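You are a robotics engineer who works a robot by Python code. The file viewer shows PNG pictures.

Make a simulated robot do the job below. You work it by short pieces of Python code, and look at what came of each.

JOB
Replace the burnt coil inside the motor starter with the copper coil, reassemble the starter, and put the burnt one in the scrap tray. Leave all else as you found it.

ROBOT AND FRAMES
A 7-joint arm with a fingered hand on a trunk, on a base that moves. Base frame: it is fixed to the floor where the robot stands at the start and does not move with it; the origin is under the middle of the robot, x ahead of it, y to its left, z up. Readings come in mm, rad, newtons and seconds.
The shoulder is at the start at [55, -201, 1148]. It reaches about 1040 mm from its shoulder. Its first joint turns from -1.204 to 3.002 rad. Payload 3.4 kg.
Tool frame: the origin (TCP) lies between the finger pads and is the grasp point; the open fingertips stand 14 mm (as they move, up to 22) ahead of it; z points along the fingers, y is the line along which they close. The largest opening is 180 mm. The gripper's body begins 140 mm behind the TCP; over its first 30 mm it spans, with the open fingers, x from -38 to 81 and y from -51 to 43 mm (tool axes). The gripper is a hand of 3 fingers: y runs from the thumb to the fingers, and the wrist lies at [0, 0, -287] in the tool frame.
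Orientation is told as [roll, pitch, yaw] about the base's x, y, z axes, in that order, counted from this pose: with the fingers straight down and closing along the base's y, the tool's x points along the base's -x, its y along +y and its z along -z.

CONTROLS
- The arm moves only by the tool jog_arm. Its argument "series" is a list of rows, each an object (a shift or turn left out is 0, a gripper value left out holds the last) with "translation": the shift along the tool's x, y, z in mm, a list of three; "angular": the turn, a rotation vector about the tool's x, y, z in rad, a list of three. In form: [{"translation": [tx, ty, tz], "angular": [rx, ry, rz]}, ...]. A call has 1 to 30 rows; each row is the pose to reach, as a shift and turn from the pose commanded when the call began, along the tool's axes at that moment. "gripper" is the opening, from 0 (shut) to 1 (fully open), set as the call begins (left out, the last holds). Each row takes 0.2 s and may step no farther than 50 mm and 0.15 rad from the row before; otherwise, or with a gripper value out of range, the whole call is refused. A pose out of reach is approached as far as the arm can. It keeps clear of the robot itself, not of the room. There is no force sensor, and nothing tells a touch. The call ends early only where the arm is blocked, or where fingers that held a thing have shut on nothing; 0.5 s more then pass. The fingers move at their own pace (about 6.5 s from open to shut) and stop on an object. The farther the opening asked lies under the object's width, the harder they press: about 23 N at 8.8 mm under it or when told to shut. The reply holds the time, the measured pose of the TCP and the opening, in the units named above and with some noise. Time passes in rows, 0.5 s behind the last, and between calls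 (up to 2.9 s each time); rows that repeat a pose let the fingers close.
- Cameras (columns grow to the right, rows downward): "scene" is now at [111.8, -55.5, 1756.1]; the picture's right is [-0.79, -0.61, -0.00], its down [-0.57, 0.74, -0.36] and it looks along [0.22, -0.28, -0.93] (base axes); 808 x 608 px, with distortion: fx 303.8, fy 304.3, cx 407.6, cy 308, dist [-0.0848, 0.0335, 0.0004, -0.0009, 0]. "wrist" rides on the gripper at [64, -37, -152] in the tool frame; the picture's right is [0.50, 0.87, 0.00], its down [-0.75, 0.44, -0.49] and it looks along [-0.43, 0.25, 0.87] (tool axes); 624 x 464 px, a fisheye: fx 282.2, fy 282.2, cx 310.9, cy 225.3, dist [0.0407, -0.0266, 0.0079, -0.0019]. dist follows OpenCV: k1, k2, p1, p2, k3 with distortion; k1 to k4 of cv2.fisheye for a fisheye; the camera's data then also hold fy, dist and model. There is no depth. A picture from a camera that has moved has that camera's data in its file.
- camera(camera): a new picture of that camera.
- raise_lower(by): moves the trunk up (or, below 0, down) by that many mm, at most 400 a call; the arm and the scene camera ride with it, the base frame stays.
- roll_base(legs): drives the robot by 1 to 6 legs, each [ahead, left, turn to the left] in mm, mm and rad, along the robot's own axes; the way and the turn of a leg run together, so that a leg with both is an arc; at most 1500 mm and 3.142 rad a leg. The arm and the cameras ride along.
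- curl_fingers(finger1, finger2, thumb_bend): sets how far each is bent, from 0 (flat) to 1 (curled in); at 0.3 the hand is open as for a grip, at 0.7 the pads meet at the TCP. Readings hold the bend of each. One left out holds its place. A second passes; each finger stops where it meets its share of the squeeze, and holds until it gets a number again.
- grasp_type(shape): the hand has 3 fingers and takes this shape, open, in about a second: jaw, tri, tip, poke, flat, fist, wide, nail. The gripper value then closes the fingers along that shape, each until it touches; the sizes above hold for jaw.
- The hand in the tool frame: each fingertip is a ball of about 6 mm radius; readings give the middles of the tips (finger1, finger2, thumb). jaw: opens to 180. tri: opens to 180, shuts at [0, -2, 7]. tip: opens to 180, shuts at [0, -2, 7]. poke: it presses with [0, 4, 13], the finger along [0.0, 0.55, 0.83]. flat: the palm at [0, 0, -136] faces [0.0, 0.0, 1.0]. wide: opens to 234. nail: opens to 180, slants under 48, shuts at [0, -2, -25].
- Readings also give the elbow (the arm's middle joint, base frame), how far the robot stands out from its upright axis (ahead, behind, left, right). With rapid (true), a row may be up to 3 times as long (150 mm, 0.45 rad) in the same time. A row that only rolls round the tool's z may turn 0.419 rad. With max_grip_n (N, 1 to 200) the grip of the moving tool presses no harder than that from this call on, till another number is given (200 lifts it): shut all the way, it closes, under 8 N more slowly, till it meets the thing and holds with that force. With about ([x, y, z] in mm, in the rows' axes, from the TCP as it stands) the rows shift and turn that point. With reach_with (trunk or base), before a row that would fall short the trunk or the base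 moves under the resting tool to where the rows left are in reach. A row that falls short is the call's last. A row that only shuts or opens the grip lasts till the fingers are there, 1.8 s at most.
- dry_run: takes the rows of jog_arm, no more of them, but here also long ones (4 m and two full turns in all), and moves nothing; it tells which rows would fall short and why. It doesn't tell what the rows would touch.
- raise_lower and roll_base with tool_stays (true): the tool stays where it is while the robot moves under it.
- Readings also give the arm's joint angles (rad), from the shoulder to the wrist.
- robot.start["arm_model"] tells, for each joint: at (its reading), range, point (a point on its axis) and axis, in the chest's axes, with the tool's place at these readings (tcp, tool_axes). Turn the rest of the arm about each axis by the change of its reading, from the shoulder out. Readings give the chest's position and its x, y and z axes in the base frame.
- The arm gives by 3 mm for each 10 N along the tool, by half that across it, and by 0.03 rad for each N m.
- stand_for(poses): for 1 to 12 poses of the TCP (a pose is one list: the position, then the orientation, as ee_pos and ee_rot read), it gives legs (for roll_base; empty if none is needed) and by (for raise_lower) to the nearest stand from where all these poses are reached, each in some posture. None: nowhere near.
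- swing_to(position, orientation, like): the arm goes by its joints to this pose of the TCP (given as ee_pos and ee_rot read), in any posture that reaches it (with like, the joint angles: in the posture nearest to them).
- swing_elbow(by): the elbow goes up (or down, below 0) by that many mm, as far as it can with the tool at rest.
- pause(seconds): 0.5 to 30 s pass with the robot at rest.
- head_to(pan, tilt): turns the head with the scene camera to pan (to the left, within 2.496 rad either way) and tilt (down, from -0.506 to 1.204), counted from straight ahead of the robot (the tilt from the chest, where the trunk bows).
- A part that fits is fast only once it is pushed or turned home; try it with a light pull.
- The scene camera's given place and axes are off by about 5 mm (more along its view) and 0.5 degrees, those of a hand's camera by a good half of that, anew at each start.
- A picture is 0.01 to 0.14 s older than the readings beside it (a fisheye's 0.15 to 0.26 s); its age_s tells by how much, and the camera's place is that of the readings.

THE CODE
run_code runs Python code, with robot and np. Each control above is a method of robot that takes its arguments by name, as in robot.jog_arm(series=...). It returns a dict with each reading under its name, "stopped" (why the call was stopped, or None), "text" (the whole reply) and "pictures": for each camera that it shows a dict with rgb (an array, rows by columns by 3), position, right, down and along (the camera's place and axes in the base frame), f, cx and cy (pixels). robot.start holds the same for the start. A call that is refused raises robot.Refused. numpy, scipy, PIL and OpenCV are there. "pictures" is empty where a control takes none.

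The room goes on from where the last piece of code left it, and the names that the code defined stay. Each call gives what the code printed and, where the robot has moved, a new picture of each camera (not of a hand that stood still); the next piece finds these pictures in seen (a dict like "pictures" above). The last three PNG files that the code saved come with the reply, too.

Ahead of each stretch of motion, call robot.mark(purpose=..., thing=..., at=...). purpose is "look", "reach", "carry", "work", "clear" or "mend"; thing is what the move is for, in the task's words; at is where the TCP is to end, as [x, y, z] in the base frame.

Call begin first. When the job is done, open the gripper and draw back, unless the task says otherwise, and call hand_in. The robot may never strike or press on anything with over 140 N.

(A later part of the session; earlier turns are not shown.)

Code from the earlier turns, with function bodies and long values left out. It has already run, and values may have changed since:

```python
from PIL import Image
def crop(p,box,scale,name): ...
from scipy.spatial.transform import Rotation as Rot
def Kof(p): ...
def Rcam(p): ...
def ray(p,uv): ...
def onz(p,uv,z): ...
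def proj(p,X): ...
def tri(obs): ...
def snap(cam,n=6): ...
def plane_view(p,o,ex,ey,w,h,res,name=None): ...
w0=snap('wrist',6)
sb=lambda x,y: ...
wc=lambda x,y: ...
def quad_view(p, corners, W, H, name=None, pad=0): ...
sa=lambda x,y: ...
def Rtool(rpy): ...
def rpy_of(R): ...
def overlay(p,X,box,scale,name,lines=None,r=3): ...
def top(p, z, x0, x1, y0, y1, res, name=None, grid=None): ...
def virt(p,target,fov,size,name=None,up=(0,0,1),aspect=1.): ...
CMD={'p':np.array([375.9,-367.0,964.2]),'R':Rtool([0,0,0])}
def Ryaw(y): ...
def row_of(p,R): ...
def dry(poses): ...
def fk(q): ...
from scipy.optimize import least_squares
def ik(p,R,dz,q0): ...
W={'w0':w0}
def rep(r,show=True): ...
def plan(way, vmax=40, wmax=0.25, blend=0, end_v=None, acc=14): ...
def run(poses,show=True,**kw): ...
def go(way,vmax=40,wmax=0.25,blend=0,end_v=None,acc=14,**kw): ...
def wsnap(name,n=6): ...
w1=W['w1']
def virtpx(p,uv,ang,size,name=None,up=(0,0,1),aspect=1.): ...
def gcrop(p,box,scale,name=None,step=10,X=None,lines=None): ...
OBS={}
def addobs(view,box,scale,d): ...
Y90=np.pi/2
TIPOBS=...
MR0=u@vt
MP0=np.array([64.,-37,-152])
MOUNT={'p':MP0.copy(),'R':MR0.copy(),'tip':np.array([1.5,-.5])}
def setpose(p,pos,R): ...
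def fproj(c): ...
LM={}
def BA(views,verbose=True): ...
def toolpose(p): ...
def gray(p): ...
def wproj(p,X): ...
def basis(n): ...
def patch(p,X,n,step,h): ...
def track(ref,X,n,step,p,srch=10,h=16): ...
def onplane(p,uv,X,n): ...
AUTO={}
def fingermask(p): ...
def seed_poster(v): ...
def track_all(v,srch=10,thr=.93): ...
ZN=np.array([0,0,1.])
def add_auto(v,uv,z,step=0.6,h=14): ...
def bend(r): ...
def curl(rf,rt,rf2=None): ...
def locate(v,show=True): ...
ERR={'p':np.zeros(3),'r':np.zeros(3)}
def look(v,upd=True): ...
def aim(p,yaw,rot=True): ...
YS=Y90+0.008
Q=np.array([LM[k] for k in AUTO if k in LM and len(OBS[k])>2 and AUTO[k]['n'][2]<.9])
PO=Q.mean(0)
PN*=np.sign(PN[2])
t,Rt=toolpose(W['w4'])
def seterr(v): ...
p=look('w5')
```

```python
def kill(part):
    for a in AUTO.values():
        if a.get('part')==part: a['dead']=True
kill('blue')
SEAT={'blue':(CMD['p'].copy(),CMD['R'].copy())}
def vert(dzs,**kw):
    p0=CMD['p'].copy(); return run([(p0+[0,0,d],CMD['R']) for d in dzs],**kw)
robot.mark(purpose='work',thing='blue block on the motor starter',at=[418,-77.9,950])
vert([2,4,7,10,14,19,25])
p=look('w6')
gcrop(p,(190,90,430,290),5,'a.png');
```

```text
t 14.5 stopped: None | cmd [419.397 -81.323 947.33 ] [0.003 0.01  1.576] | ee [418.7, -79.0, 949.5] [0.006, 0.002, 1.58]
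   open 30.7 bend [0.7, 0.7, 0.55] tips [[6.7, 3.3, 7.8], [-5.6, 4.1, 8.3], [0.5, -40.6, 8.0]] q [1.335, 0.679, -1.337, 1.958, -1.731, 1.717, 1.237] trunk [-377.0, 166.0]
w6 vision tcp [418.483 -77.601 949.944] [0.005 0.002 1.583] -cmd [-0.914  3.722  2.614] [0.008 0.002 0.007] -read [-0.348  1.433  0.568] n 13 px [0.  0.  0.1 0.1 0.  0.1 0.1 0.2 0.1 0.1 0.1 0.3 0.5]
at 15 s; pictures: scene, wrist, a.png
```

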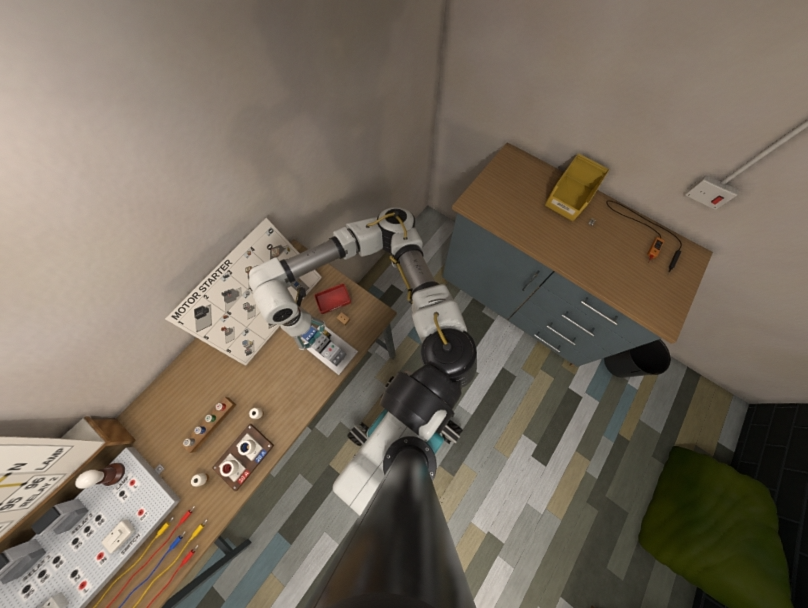

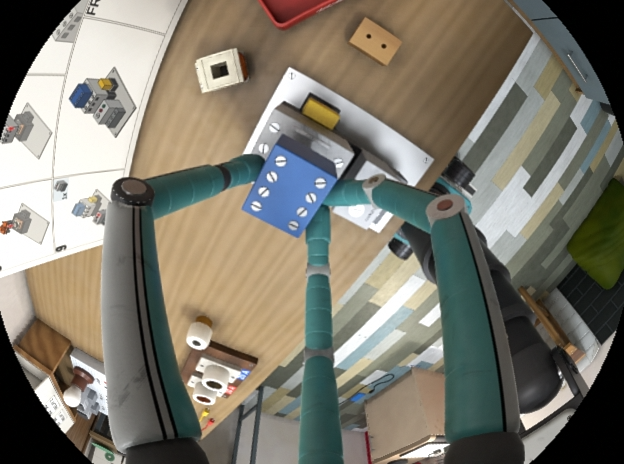

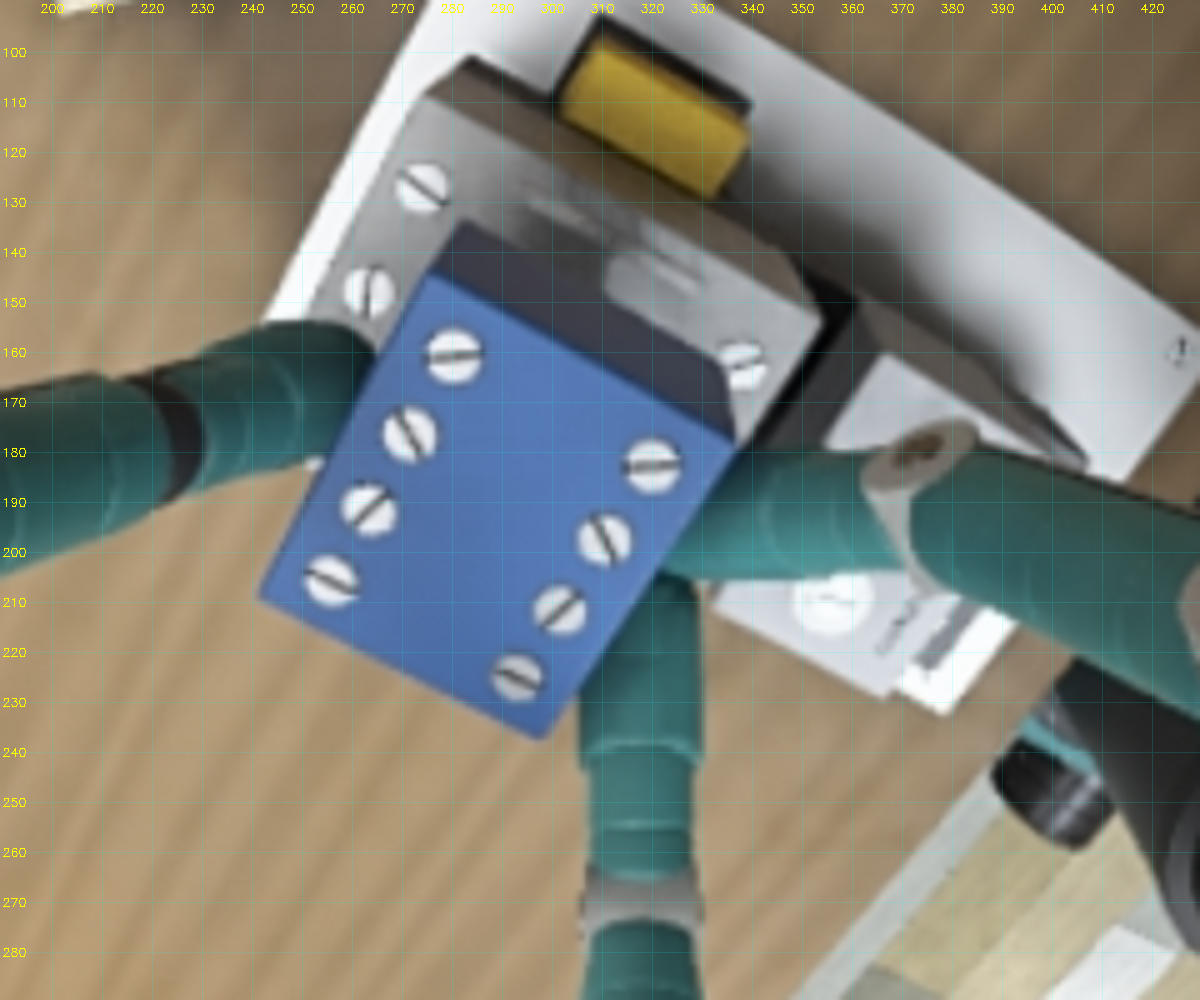

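```python
def zat(p,uv,xy):
    d=ray(p,uv)[0];o=p['position']; s=((np.array(xy[:2])-o[:2])@d[:2])/(d[:2]@d[:2]); X=o+s*d; return round(X[2],1),round(np.linalg.norm(X[:2]-xy[:2]),1)
px=lambda box,s,x,y:(box[0]+(x+.5)/s-.5,box[1]+(y+.5)/s-.5)
print(zat(w0,px((380,190),7,199,307),LM['wbFR']),zat(w0,px((380,190),7,69,467),LM['wbBR']),zat(w1,px((360,160),8,217,292),LM['wbFR']),zat(w1,px((360,160),8,108,443),LM['wbBR']))
print(zat(w0,px((380,190),7,119,876),LM['c1']),zat(w0,px((380,190),7,248,846),LM['c2']),zat(w0,px((380,190),7,803,66),LM['plFR']))
p0=CMD['p']
r=dry([(p0+[0,0,10],YS),([500,130,950],YS),([500,130,841],YS),([500,130,900],YS),([360,130,900],YS),([360,130,850],YS)])
def project_box(c,size,yaw,z0,z1):
    R=Rot.from_euler('z',yaw).as_matrix(); q=np.array([[-1,-1],[1,-1],[1,1],[-1,1],[-1,-1]])*np.array(size)/2
    L=[]
    for z in(z0,z1):
        P=np.c_[q,np.zeros(5)]@R.T+[c[0],c[1],z]
        L.append(np.concatenate([np.linspace(P[i],P[i+1],8) for i in range(4)]))
    return L
top(W['w6'],818.5,280,640,-120,320,2.5,'a.png',50);
```

```text
(np.float64(819.0), np.float64(0.6)) (np.float64(818.7), np.float64(0.3)) (np.float64(819.7), np.float64(0.5)) (np.float64(819.3), np.float64(0.0))
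(np.float64(820.0), np.float64(0.2)) (np.float64(818.7), np.float64(1.4)) (np.float64(819.6), np.float64(0.4))
every row is in reach
fingertips at the last pose, as now bent (base frame): [[357.0, 127.0, 846.0], [357.0, 139.0, 845.0], [402.0, 133.0, 845.0]]
at 15 s; pictures: scene, wrist, a.png
```

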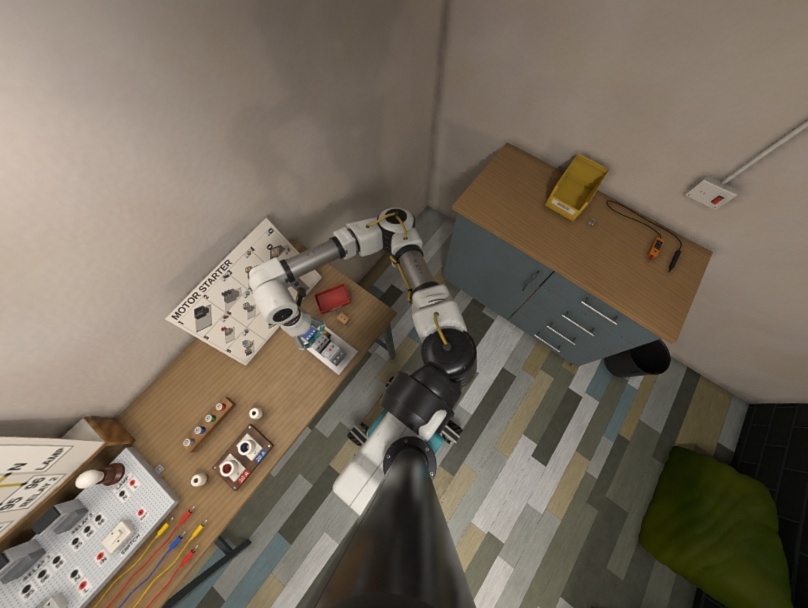

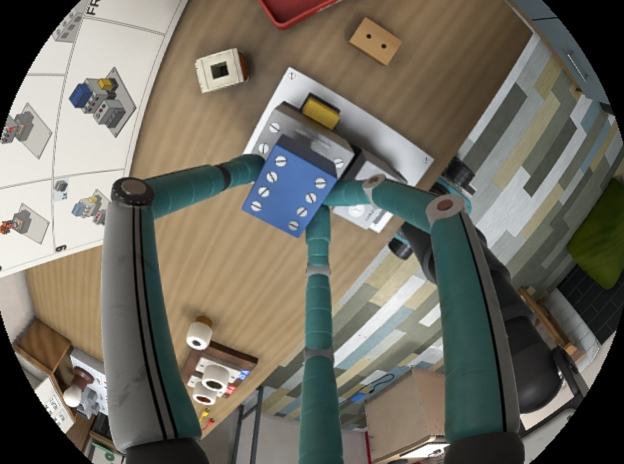

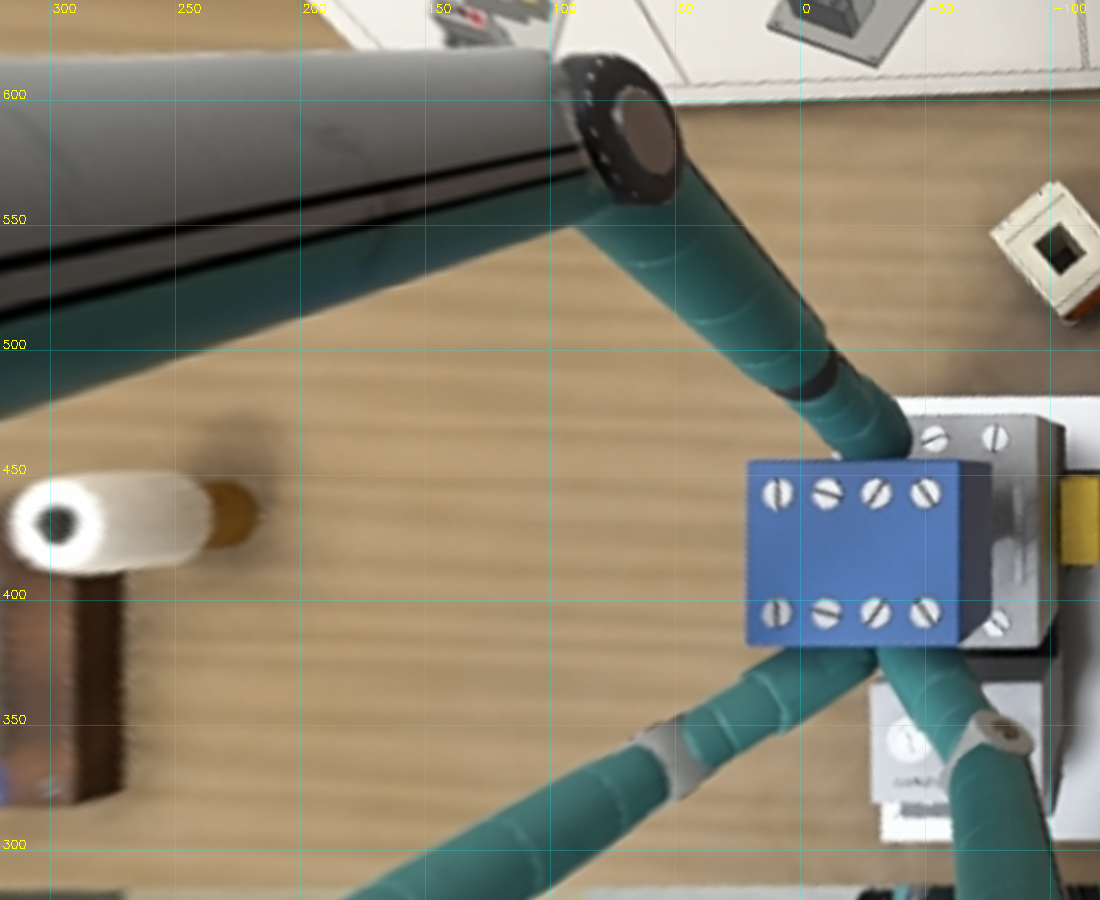

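```python
ZB=819.0
robot.mark(purpose='carry',thing='blue block of the motor starter',at=[495,120,843])
go([aim([422,-68,960],YS),aim([455,20,950],YS),aim([495,120,890],YS),aim([495,120,843],YS)],blend=40,end_v=7)
p=look('w7')
gcrop(p,(190,90,430,290),5,'a.png');
```

```text
t 17.3 stopped: None | cmd [495.914 116.278 840.386] [-0.002  0.008  1.572] | ee [497.4, 117.4, 843.7] [-0.002, 0.002, 1.573]
   open 30.4 bend [0.7, 0.7, 0.55] tips [[6.7, 3.3, 7.8], [-5.6, 4.1, 8.3], [0.5, -40.6, 8.0]] q [1.262, 0.138, -1.454, 1.34, -1.915, 1.56, 1.183] trunk [-377.0, 166.0]
no landmarks
w7 vision tcp [496.948 118.158 843.648] [-0.006 -0.     1.574] -cmd [1.034 1.88  3.263] [ 0.008 -0.004  0.002] -read [0. 0. 0.] n 0 px
at 17 s; pictures: scene, wrist, a.png
```

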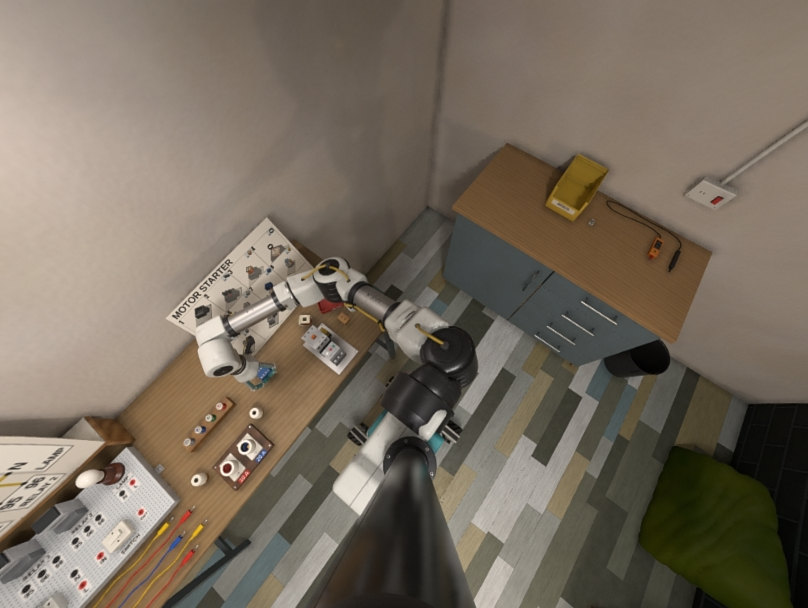

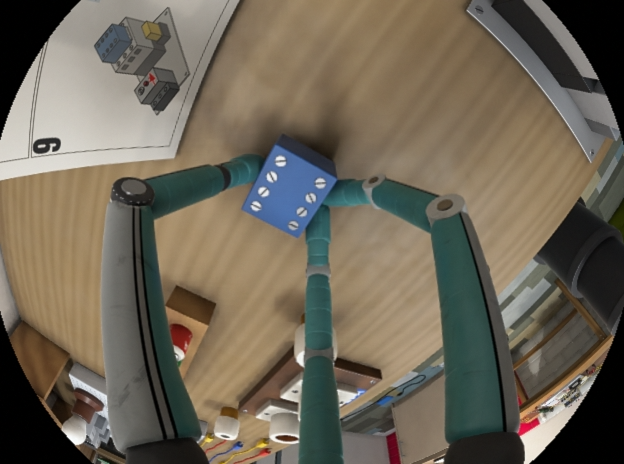

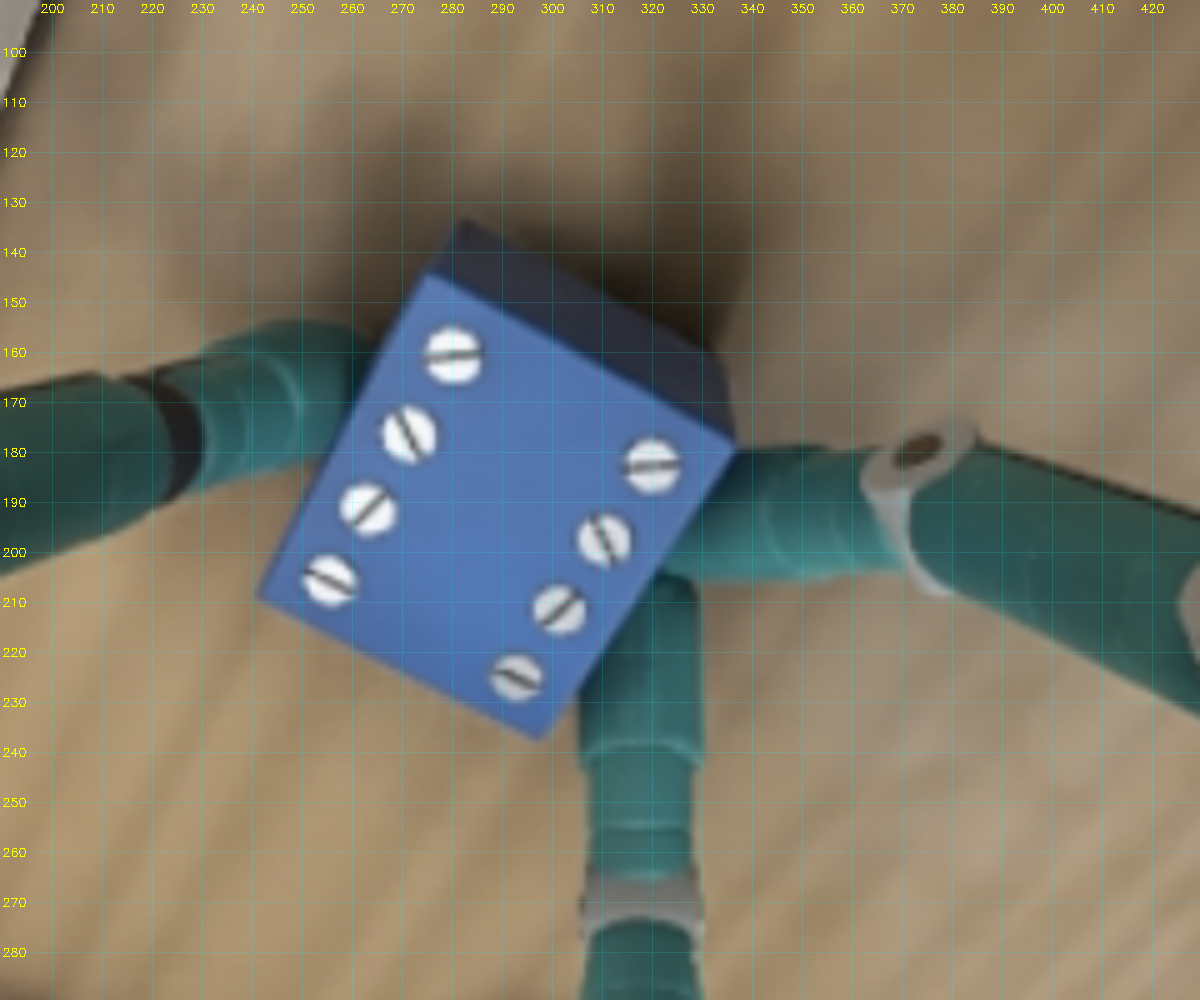

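```python
vert([-1.5])
PARK={'blue':(CMD['p'].copy(),CMD['R'].copy())}
look('w8',False)
robot.mark(purpose='clear',thing='blue block of the motor starter',at=[495,120,885])
curl(32,76)
look('w9',False)
seterr('w6')
robot.mark(purpose='reach',thing='grey cover of the motor starter',at=[407,-77.7,925])
go([(CMD['p']+[0,0,60],CMD['R']),aim([440,20,945],YS),aim([407,-77.7,945],YS),aim([407,-77.7,925],YS)],blend=28)
p=look('w10')
Image.fromarray(np.hstack([gcrop(W[v],(220,110,380,260),4) for v in('w8','w9')])).save('b.png')
gcrop(p,(190,70,430,270),5,'a.png');
```

```text
t 17.8 stopped: None | cmd [495.914 116.278 838.886] [-0.002  0.008  1.572] | ee [496.8, 118.8, 843.9] [-0.003, 0.0, 1.572]
   open 30.4 bend [0.7, 0.7, 0.55] tips [[6.7, 3.3, 7.8], [-5.6, 4.1, 8.3], [0.5, -40.6, 8.0]] q [1.26, 0.136, -1.456, 1.339, -1.916, 1.559, 1.185] trunk [-377.0, 166.0]
no landmarks
w8 vision tcp [496.735 118.917 843.017] [-0.004  0.     1.572] -cmd [0.821 2.64  4.132] [ 0.008 -0.002  0.   ] -read [0. 0. 0.] n 0 px 
t 18.7 stopped: None | cmd [495.914 116.278 838.886] [-0.002  0.008  1.572] | ee [496.7, 119.4, 840.9] [-0.002, 0.0, 1.573]
   open 84.1 bend [0.58, 0.58, 0.38] tips [[27.7, 15.9, 6.9], [-28.5, 17.0, 7.7], [0.1, -79.4, 7.9]] q [1.258, 0.134, -1.456, 1.337, -1.916, 1.559, 1.183] trunk [-377.0, 166.0]
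no landmarks
w9 vision tcp [496.217 119.487 840.846] [-0.004  0.002  1.572] -cmd [0.303 3.209 1.961] [ 0.005 -0.002  0.   ] -read [0. 0. 0.] n 0 px 
ERR {'p': array([-0.914,  3.722,  2.614]), 'r': array([0.008, 0.002, 0.007])}
t 21.3 stopped: None | cmd [407.914 -81.422 922.386] [-0.002  0.008  1.572] | ee [408.3, -81.0, 924.9] [-0.002, 0.0, 1.573]
   open 84.5 bend [0.58, 0.58, 0.38] tips [[27.4, 16.9, 7.1], [-28.5, 17.0, 7.0], [0.1, -79.4, 7.9]] q [1.293, 0.695, -1.356, 1.997, -1.78, 1.684, 1.264] trunk [-377.0, 166.0]
w10 vision tcp [406.668 -79.445 926.565] [-0.004 -0.002  1.576] -cmd [-1.246  1.977  4.18 ] [ 0.009 -0.002  0.004] -read [-0.681  1.197  1.493] n 11 px [0.  0.1 0.  0.1 0.1 0.1 0.1 0.  0.  0.1 0.3]
at 21 s; pictures: scene, wrist, b.png, a.png
```

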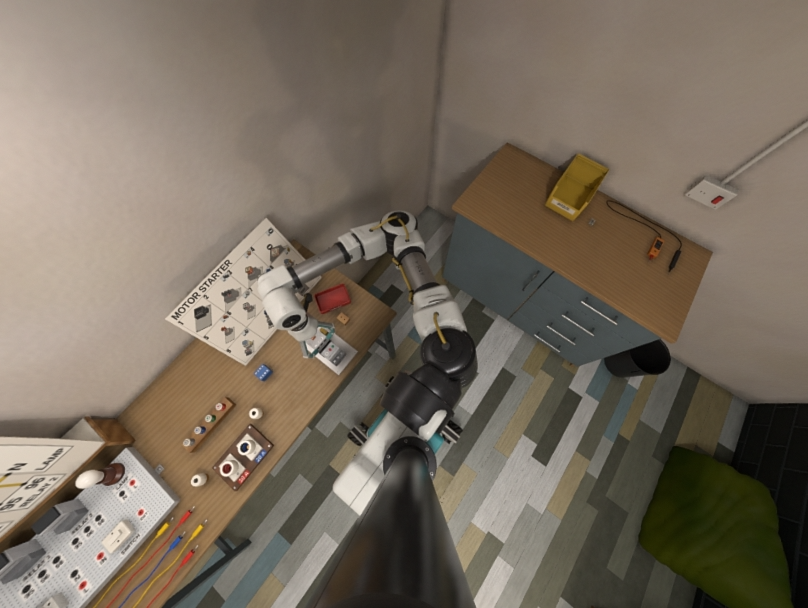

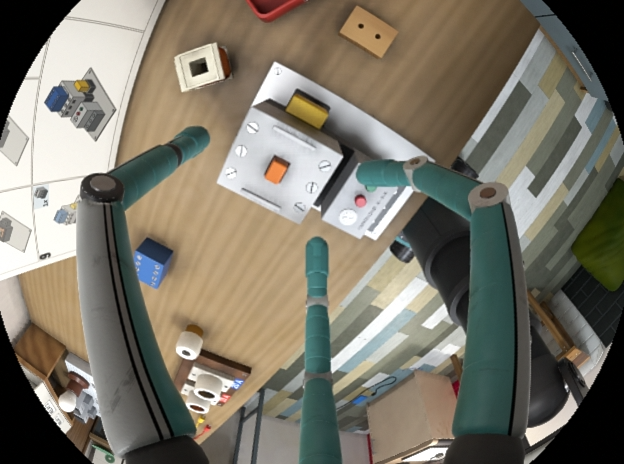

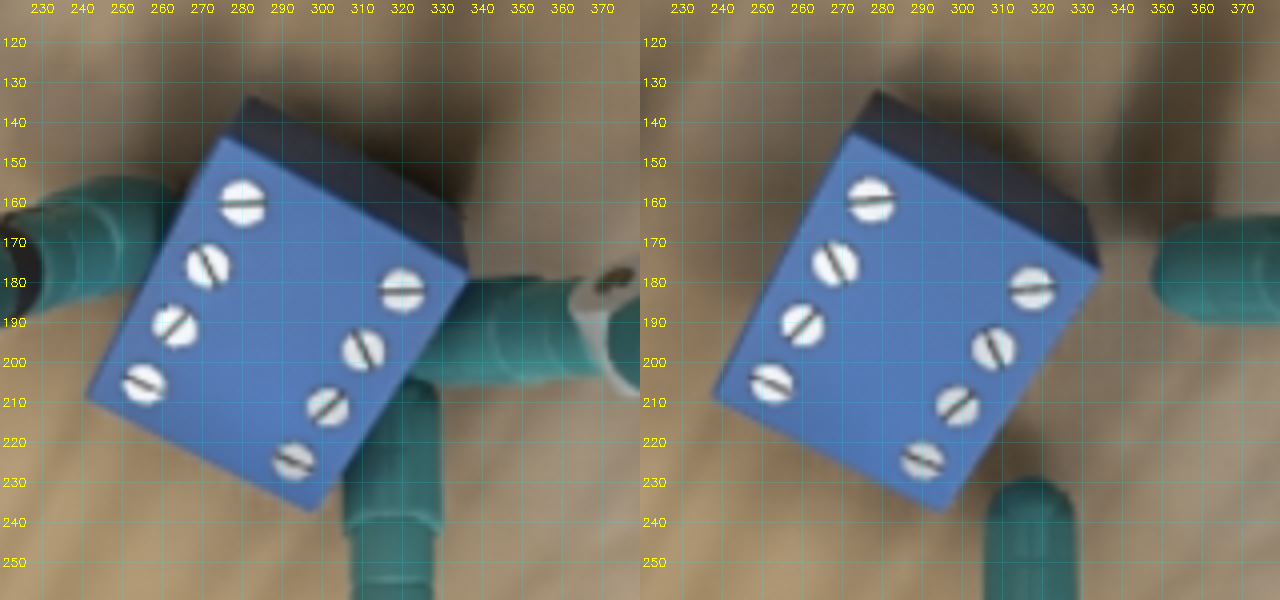

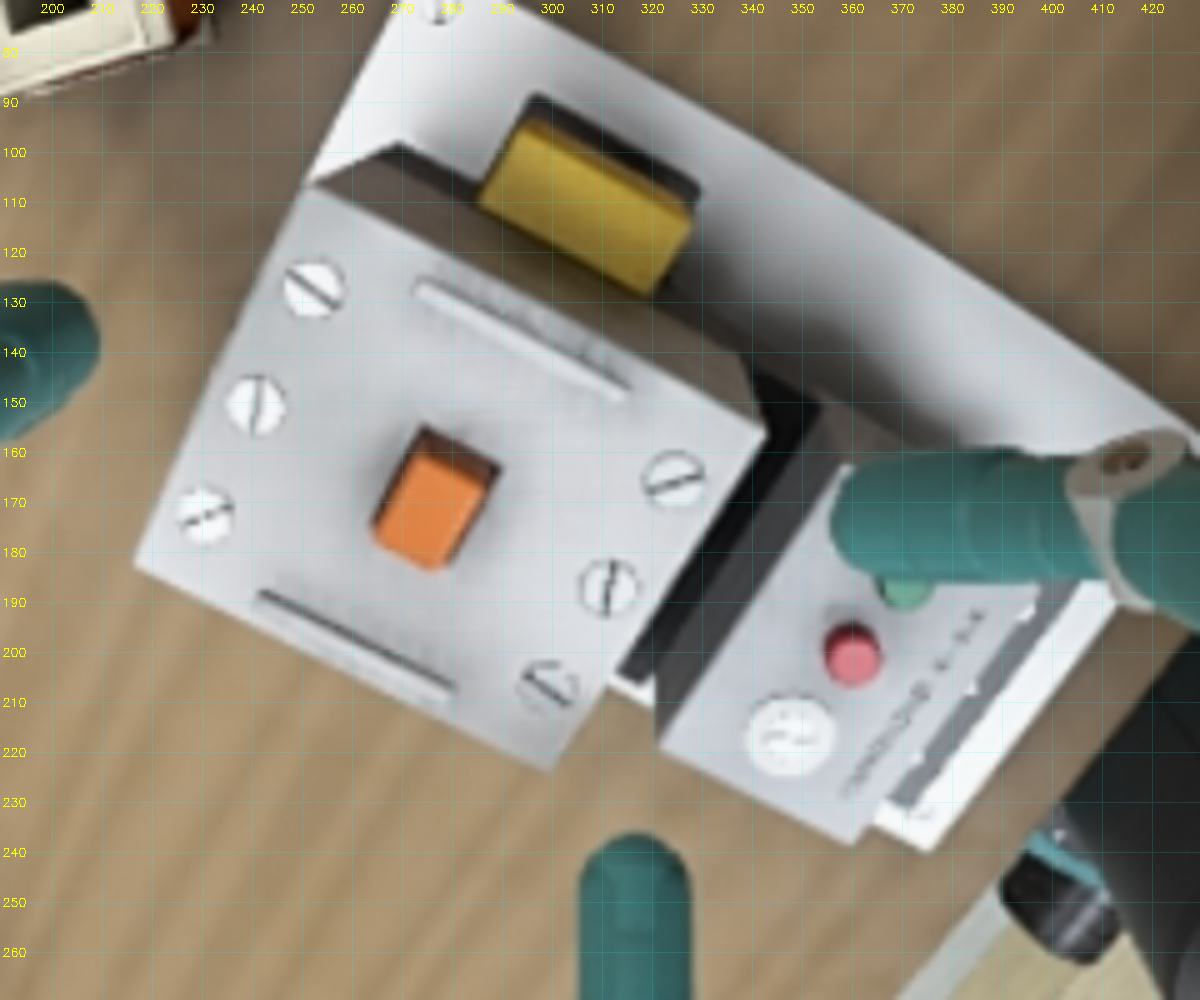

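```python
addobs('w10',(190,70),5,dict(covBR=(306,183),covFR=(768,433),covFL=(551,773),covBL=(132,563),relFL=(851,847),relBL=(659,746),yelFL=(649,298),yelBL=(477,200)))
for xy in [(313,288),(255,405),(205,515),(674,479),(609,588),(547,684)]: AUTO[add_auto('w10',px((190,70),5,*xy),901,0.45,13)]['part']='cover'
add_auto('w10',px((190,70),5,790,736),881,0.6,15); add_auto('w10',px((190,70),5,853,656),882,0.5,13)
seed_poster('w10')
for a in AUTO.values():
    if a.get('part')=='blue': a['dead']=True
print([track_all(v,srch=10,thr=.9) for v in W])
VIEWS=['w0','w1','w2','w3','w4','w5','w6','w10']
BA(VIEWS)
for k in('covBR','covFR','covFL','covBL','plBR','plFR','plFL','relFL','relBL'): print(k,LM[k])
for k,a in AUTO.items():
    if a.get('part') and k in LM: print(a['part'],LM[k],list(OBS[k]))
seterr('w10')
C=np.mean([LM[k] for k in('covBR','covFR','covFL','covBL')],0); print(C)
tgt=[C[0]-33+4.8,C[1]-0.2,C[2]-2.5]
robot.mark(purpose='reach',thing='grey cover of the motor starter',at=[float(x) for x in tgt])
go([aim(tgt,YS)],vmax=15,end_v=6)
p=look('w11')
gcrop(p,(170,70,430,290),5,'a.png');
```

```text
[11, 16, 19, 2, 12, 13, 13, 0, 1, 1, 11]
w0 tcp [ 374.756 -367.576  964.429] [-0.002  0.003  0.003] ee- [ 1.144  0.576 -0.229] cam- [-0.77 -0.67  0.42] n 33 med px 0.11
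w1 tcp [ 374.129 -367.084 1084.551] [-0.005 -0.001  0.003] ee- [-0.229 -0.716  0.049] cam- [0.869 0.58  0.602] n 49 med px 0.14
w2 tcp [ 440.626 -168.567 1010.475] [-0.002 -0.007  0.602] ee- [-1.026 -0.333  1.325] cam- [-1.002  1.075 -0.037] n 58 med px 0.14
w3 tcp [414.031 -82.101 978.534] [-0.    -0.003  1.556] ee- [ 0.269  1.701 -0.634] cam- [ 0.233  1.373 -1.253] n 47 med px 0.12
w4 tcp [415.9   -76.392 923.863] [ 0.003 -0.008  1.581] ee- [ 1.1   -0.908  1.137] cam- [ 0.207 -0.281  0.684] n 29 med px 0.12
w5 tcp [419.039 -78.834 923.807] [0.003 0.003 1.581] ee- [-0.639 -0.766  0.493] cam- [-1.983  0.666  0.488] n 17 med px 0.06
w6 tcp [418.418 -78.326 949.651] [0.006 0.003 1.582] ee- [ 0.282 -0.674 -0.151] cam- [ 0.381 -0.618 -0.306] n 13 med px 0.05
w10 tcp [406.631 -80.125 926.405] [-0.003 -0.001  1.575] ee- [ 1.669 -0.875 -1.505] cam- [-0.507 -0.132 -1.084] n 21 med px 0.08
mount [-5.706 -0.128  2.438] [0.008 0.005 0.003] tip [ 1.566 -0.881] sd [0.405 0.288 1.145 0.245 0.266 0.331 0.33  0.935] cost 124.0725693711812
covBR [ 469.11  -106.964  899.544]
covFR [ 403.293 -107.76   900.152]
covFL [403.104 -49.26  899.049]
covBL [468.403 -50.871 902.294]
plBR [ 481.66  -137.911  821.631]
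plFR [ 306.122 -139.155  822.488]
plFL [305.194 -34.44  821.712]
relFL [348.78  -52.278 878.97 ]
relBL [386.055 -52.936 880.16 ]
blue [448.129 -93.617 930.719] ['w4', 'w2', 'w3', 'w5']
blue [448.191 -63.356 930.464] ['w4', 'w2', 'w5']
blue [424.173 -93.887 930.806] ['w4', 'w2', 'w3', 'w5']
blue [424.248 -63.998 931.229] ['w4', 'w2', 'w3', 'w5']
ERR {'p': array([-1.283,  1.297,  4.019]), 'r': array([ 0.008, -0.001,  0.003])}
[435.977 -78.714 900.26 ]
t 22.5 stopped: None | cmd [409.06  -80.211 893.74 ] [0.001 0.008 1.576] | ee [408.2, -77.8, 896.9] [-0.002, 0.002, 1.573]
   open 84.5 bend [0.58, 0.58, 0.38] tips [[27.4, 16.9, 7.1], [-28.5, 17.0, 7.0], [0.1, -79.4, 7.9]] q [1.251, 0.688, -1.382, 1.976, -1.833, 1.646, 1.251] trunk [-377.0, 166.0]
w11 vision tcp [408.015 -77.366 896.865] [-0.002  0.003  1.575] -cmd [-1.045  2.844  3.124] [ 0.005 -0.003 -0.001] -read [ 0.081 -0.081  0.055] n 9 px [0.1 0.1 0.1 0.1 0.1 0.1 0.1 0.  0.2]
at 23 s; pictures: scene, wrist, a.png
```

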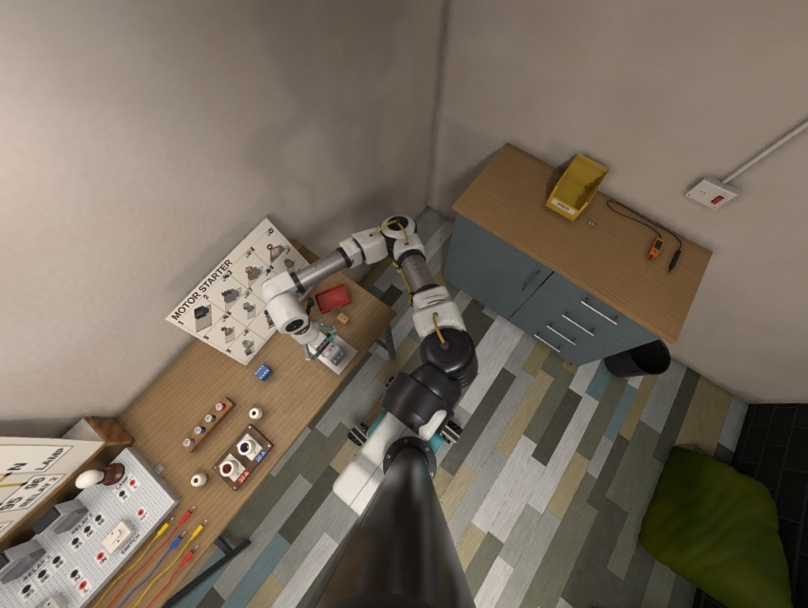

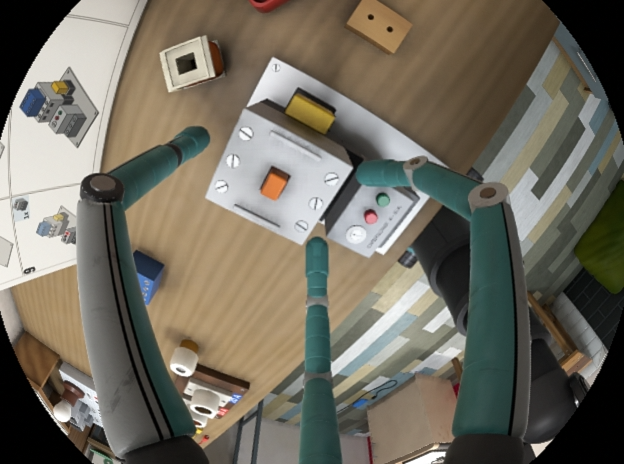

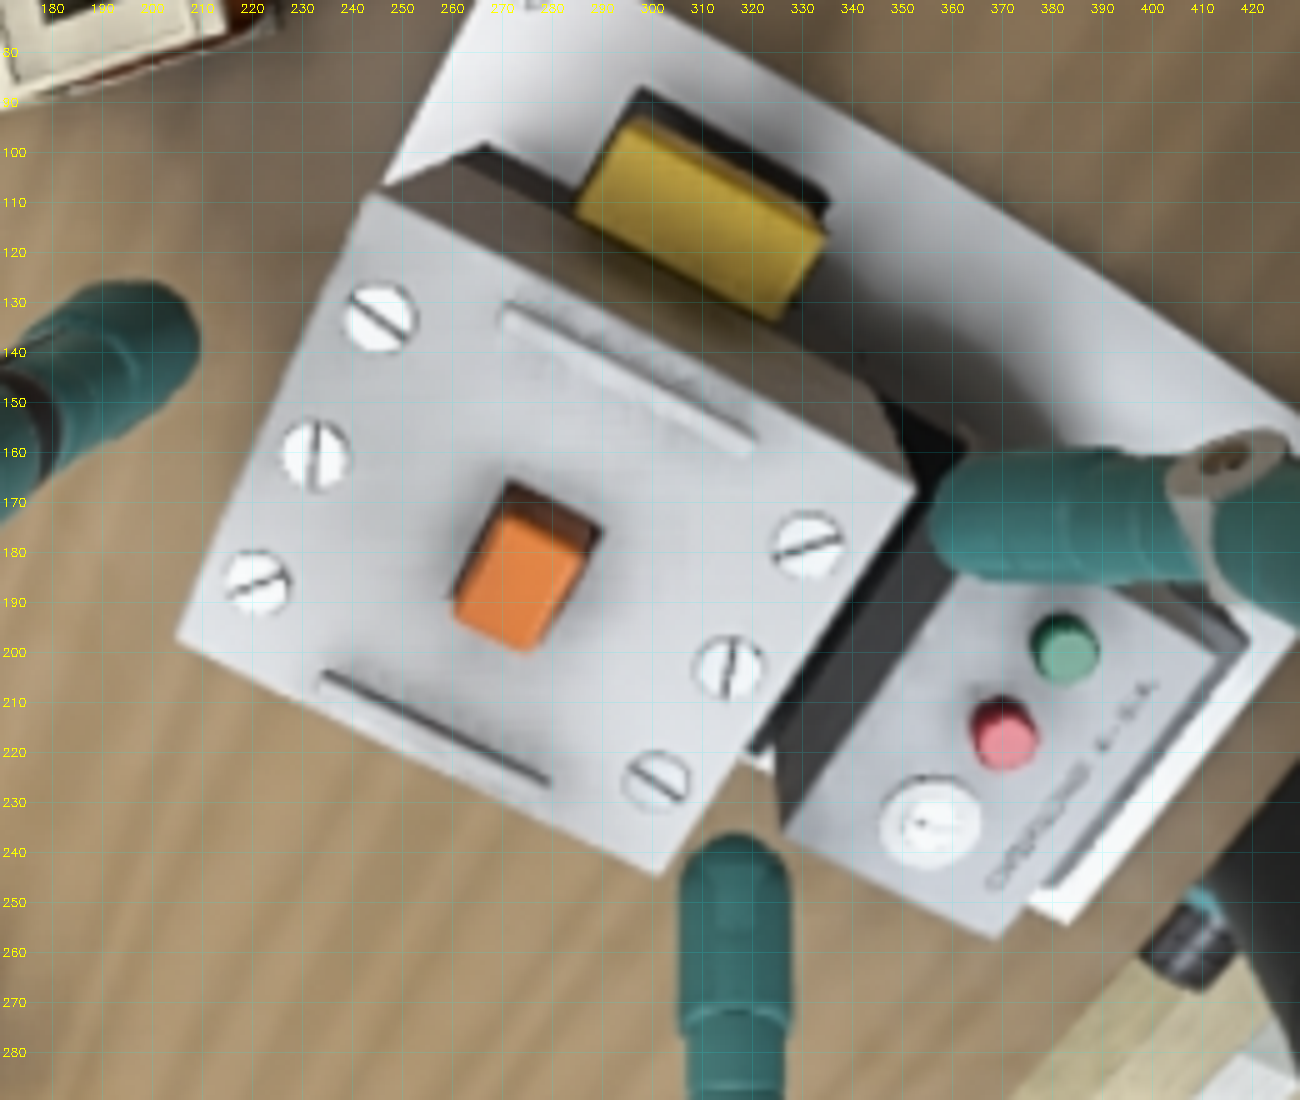

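```python
addobs('w11',(170,70),5,dict(covBR=(366,188),covFR=(918,489),covFL=(657,877),covBL=(174,637),relFL=(998,940),relBL=(780,835),relFR=(1217,657),yelFL=(777,323),yelBL=(574,209)))
curl(14,56)
p=look('w12')
SEAT['cover']=(CMD['p'].copy(),CMD['R'].copy())
kill('cover')
robot.mark(purpose='work',thing='grey cover of the motor starter',at=[408,-78,917])
vert([0,2,4,7,10,14,20])
p=look('w13')
Image.fromarray(np.hstack([gcrop(W[v],(180,70,400,290),3.5) for v in('w12','w13')])).save('a.png')
```

```text
t 24.1 stopped: None | cmd [409.06  -80.211 893.74 ] [0.001 0.008 1.576] | ee [408.8, -78.1, 895.1] [0.0, 0.0, 1.572]
   open 59.5 bend [0.66, 0.66, 0.45] tips [[13.5, 9.2, 8.7], [-13.5, 9.1, 8.3], [0.2, -64.3, 7.5]] q [1.25, 0.688, -1.382, 1.976, -1.831, 1.644, 1.251] trunk [-377.0, 166.0]
w12 vision tcp [408.073 -77.37  894.843] [0.    0.002 1.574] -cmd [-0.987  2.841  1.102] [ 0.007 -0.001 -0.002] -read [-0.975  0.269 -0.58 ] n 12 px [0.1 0.1 0.1 0.1 0.1 0.1 0.1 0.3 0.  0.3 0.4 0.2]
t 26.1 stopped: None | cmd [409.06  -80.211 913.74 ] [0.001 0.008 1.576] | ee [409.5, -77.4, 917.1] [-0.002, 0.0, 1.573]
   open 59.3 bend [0.66, 0.66, 0.45] tips [[13.5, 9.2, 8.7], [-13.5, 9.1, 8.3], [0.2, -64.3, 7.5]] q [1.278, 0.688, -1.361, 1.984, -1.798, 1.676, 1.258] trunk [-377.0, 166.0]
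w13 vision tcp [408.911 -77.285 915.772] [-0.002  0.001  1.575] -cmd [-0.149  2.926  2.032] [ 0.008 -0.003 -0.001] -read [ 0.176 -0.017 -1.487] n 13 px [0.  0.  0.  0.2 0.1 0.  0.  0.  0.1 0.1 0.  0.1 0.3]
at 26 s; pictures: scene, wrist, a.png
```

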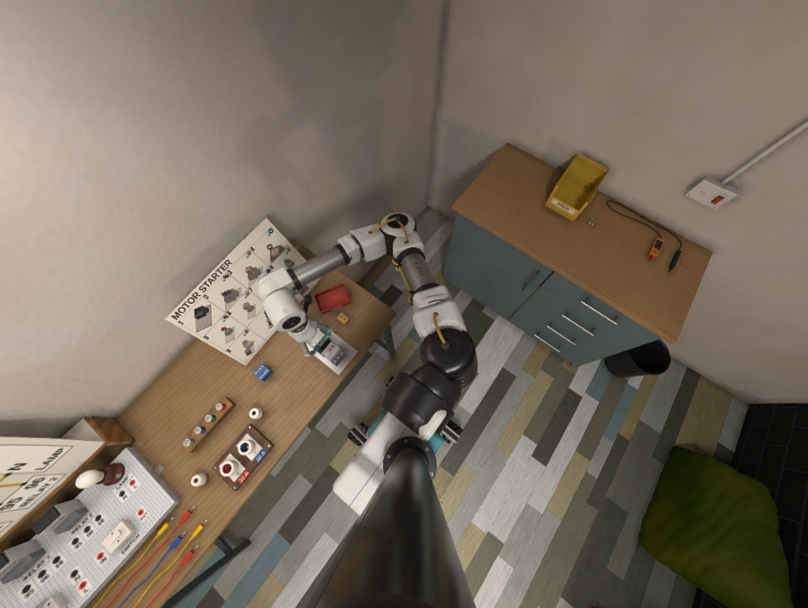

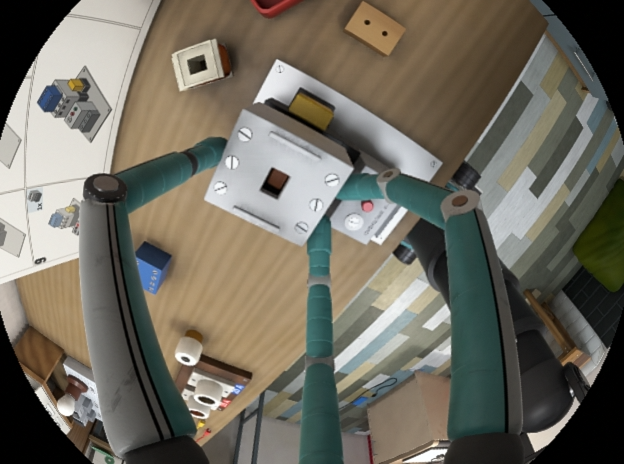

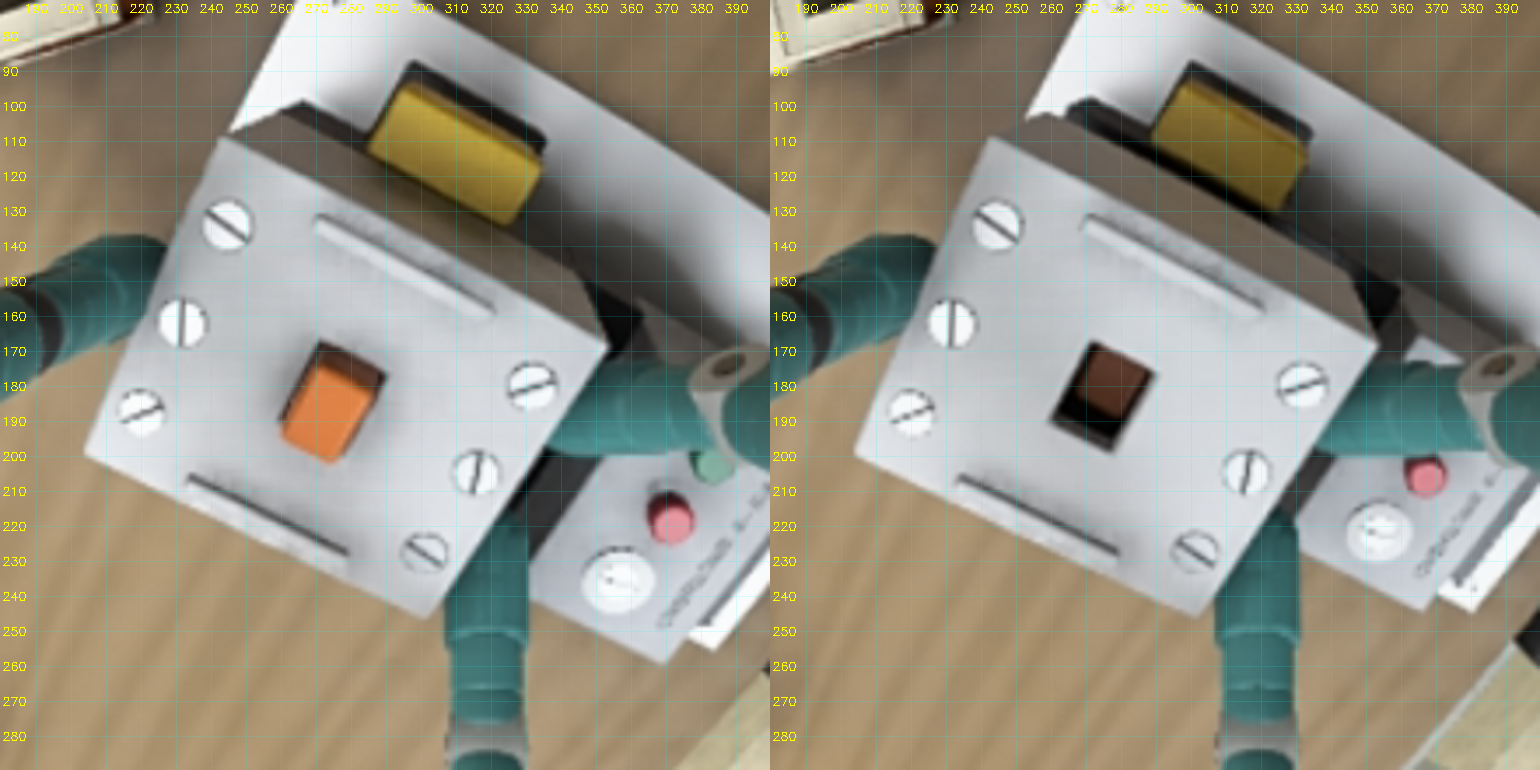

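```python
robot.mark(purpose='carry',thing='grey cover of the motor starter',at=[345,120,861])
go([(CMD['p']+[-.5,0,75],CMD['R']),aim([390,0,985],YS-.004)],blend=18,vmax=25,acc=9,end_v=14)
p=look('w14')
gcrop(p,(170,0,430,200),5,'a.png')
s=snap('scene',4); virt(s,[420,-40,920],260,1000,'b.png');
```

```text
t 28.4 stopped: None | cmd [390.149  -2.926 982.968] [0.003 0.008 1.576] | ee [391.2, -0.4, 987.3] [0.005, 0.004, 1.571]
   open 59.3 bend [0.66, 0.66, 0.45] tips [[13.5, 9.2, 8.7], [-13.5, 9.1, 8.3], [0.2, -64.3, 7.5]] q [1.454, 0.476, -1.393, 1.944, -1.646, 1.728, 1.449] trunk [-377.0, 166.0]
w14 vision tcp [390.575  -2.479 986.772] [0.004 0.007 1.576] -cmd [0.426 0.447 3.804] [0.    0.002 0.   ] -read [-0.484 -1.604  0.045] n 10 px [0.2 0.2 0.3 0.  0.  0.2 0.2 0.2 0.2 0.6]
at 28 s; pictures: scene, wrist, a.png, b.png
```

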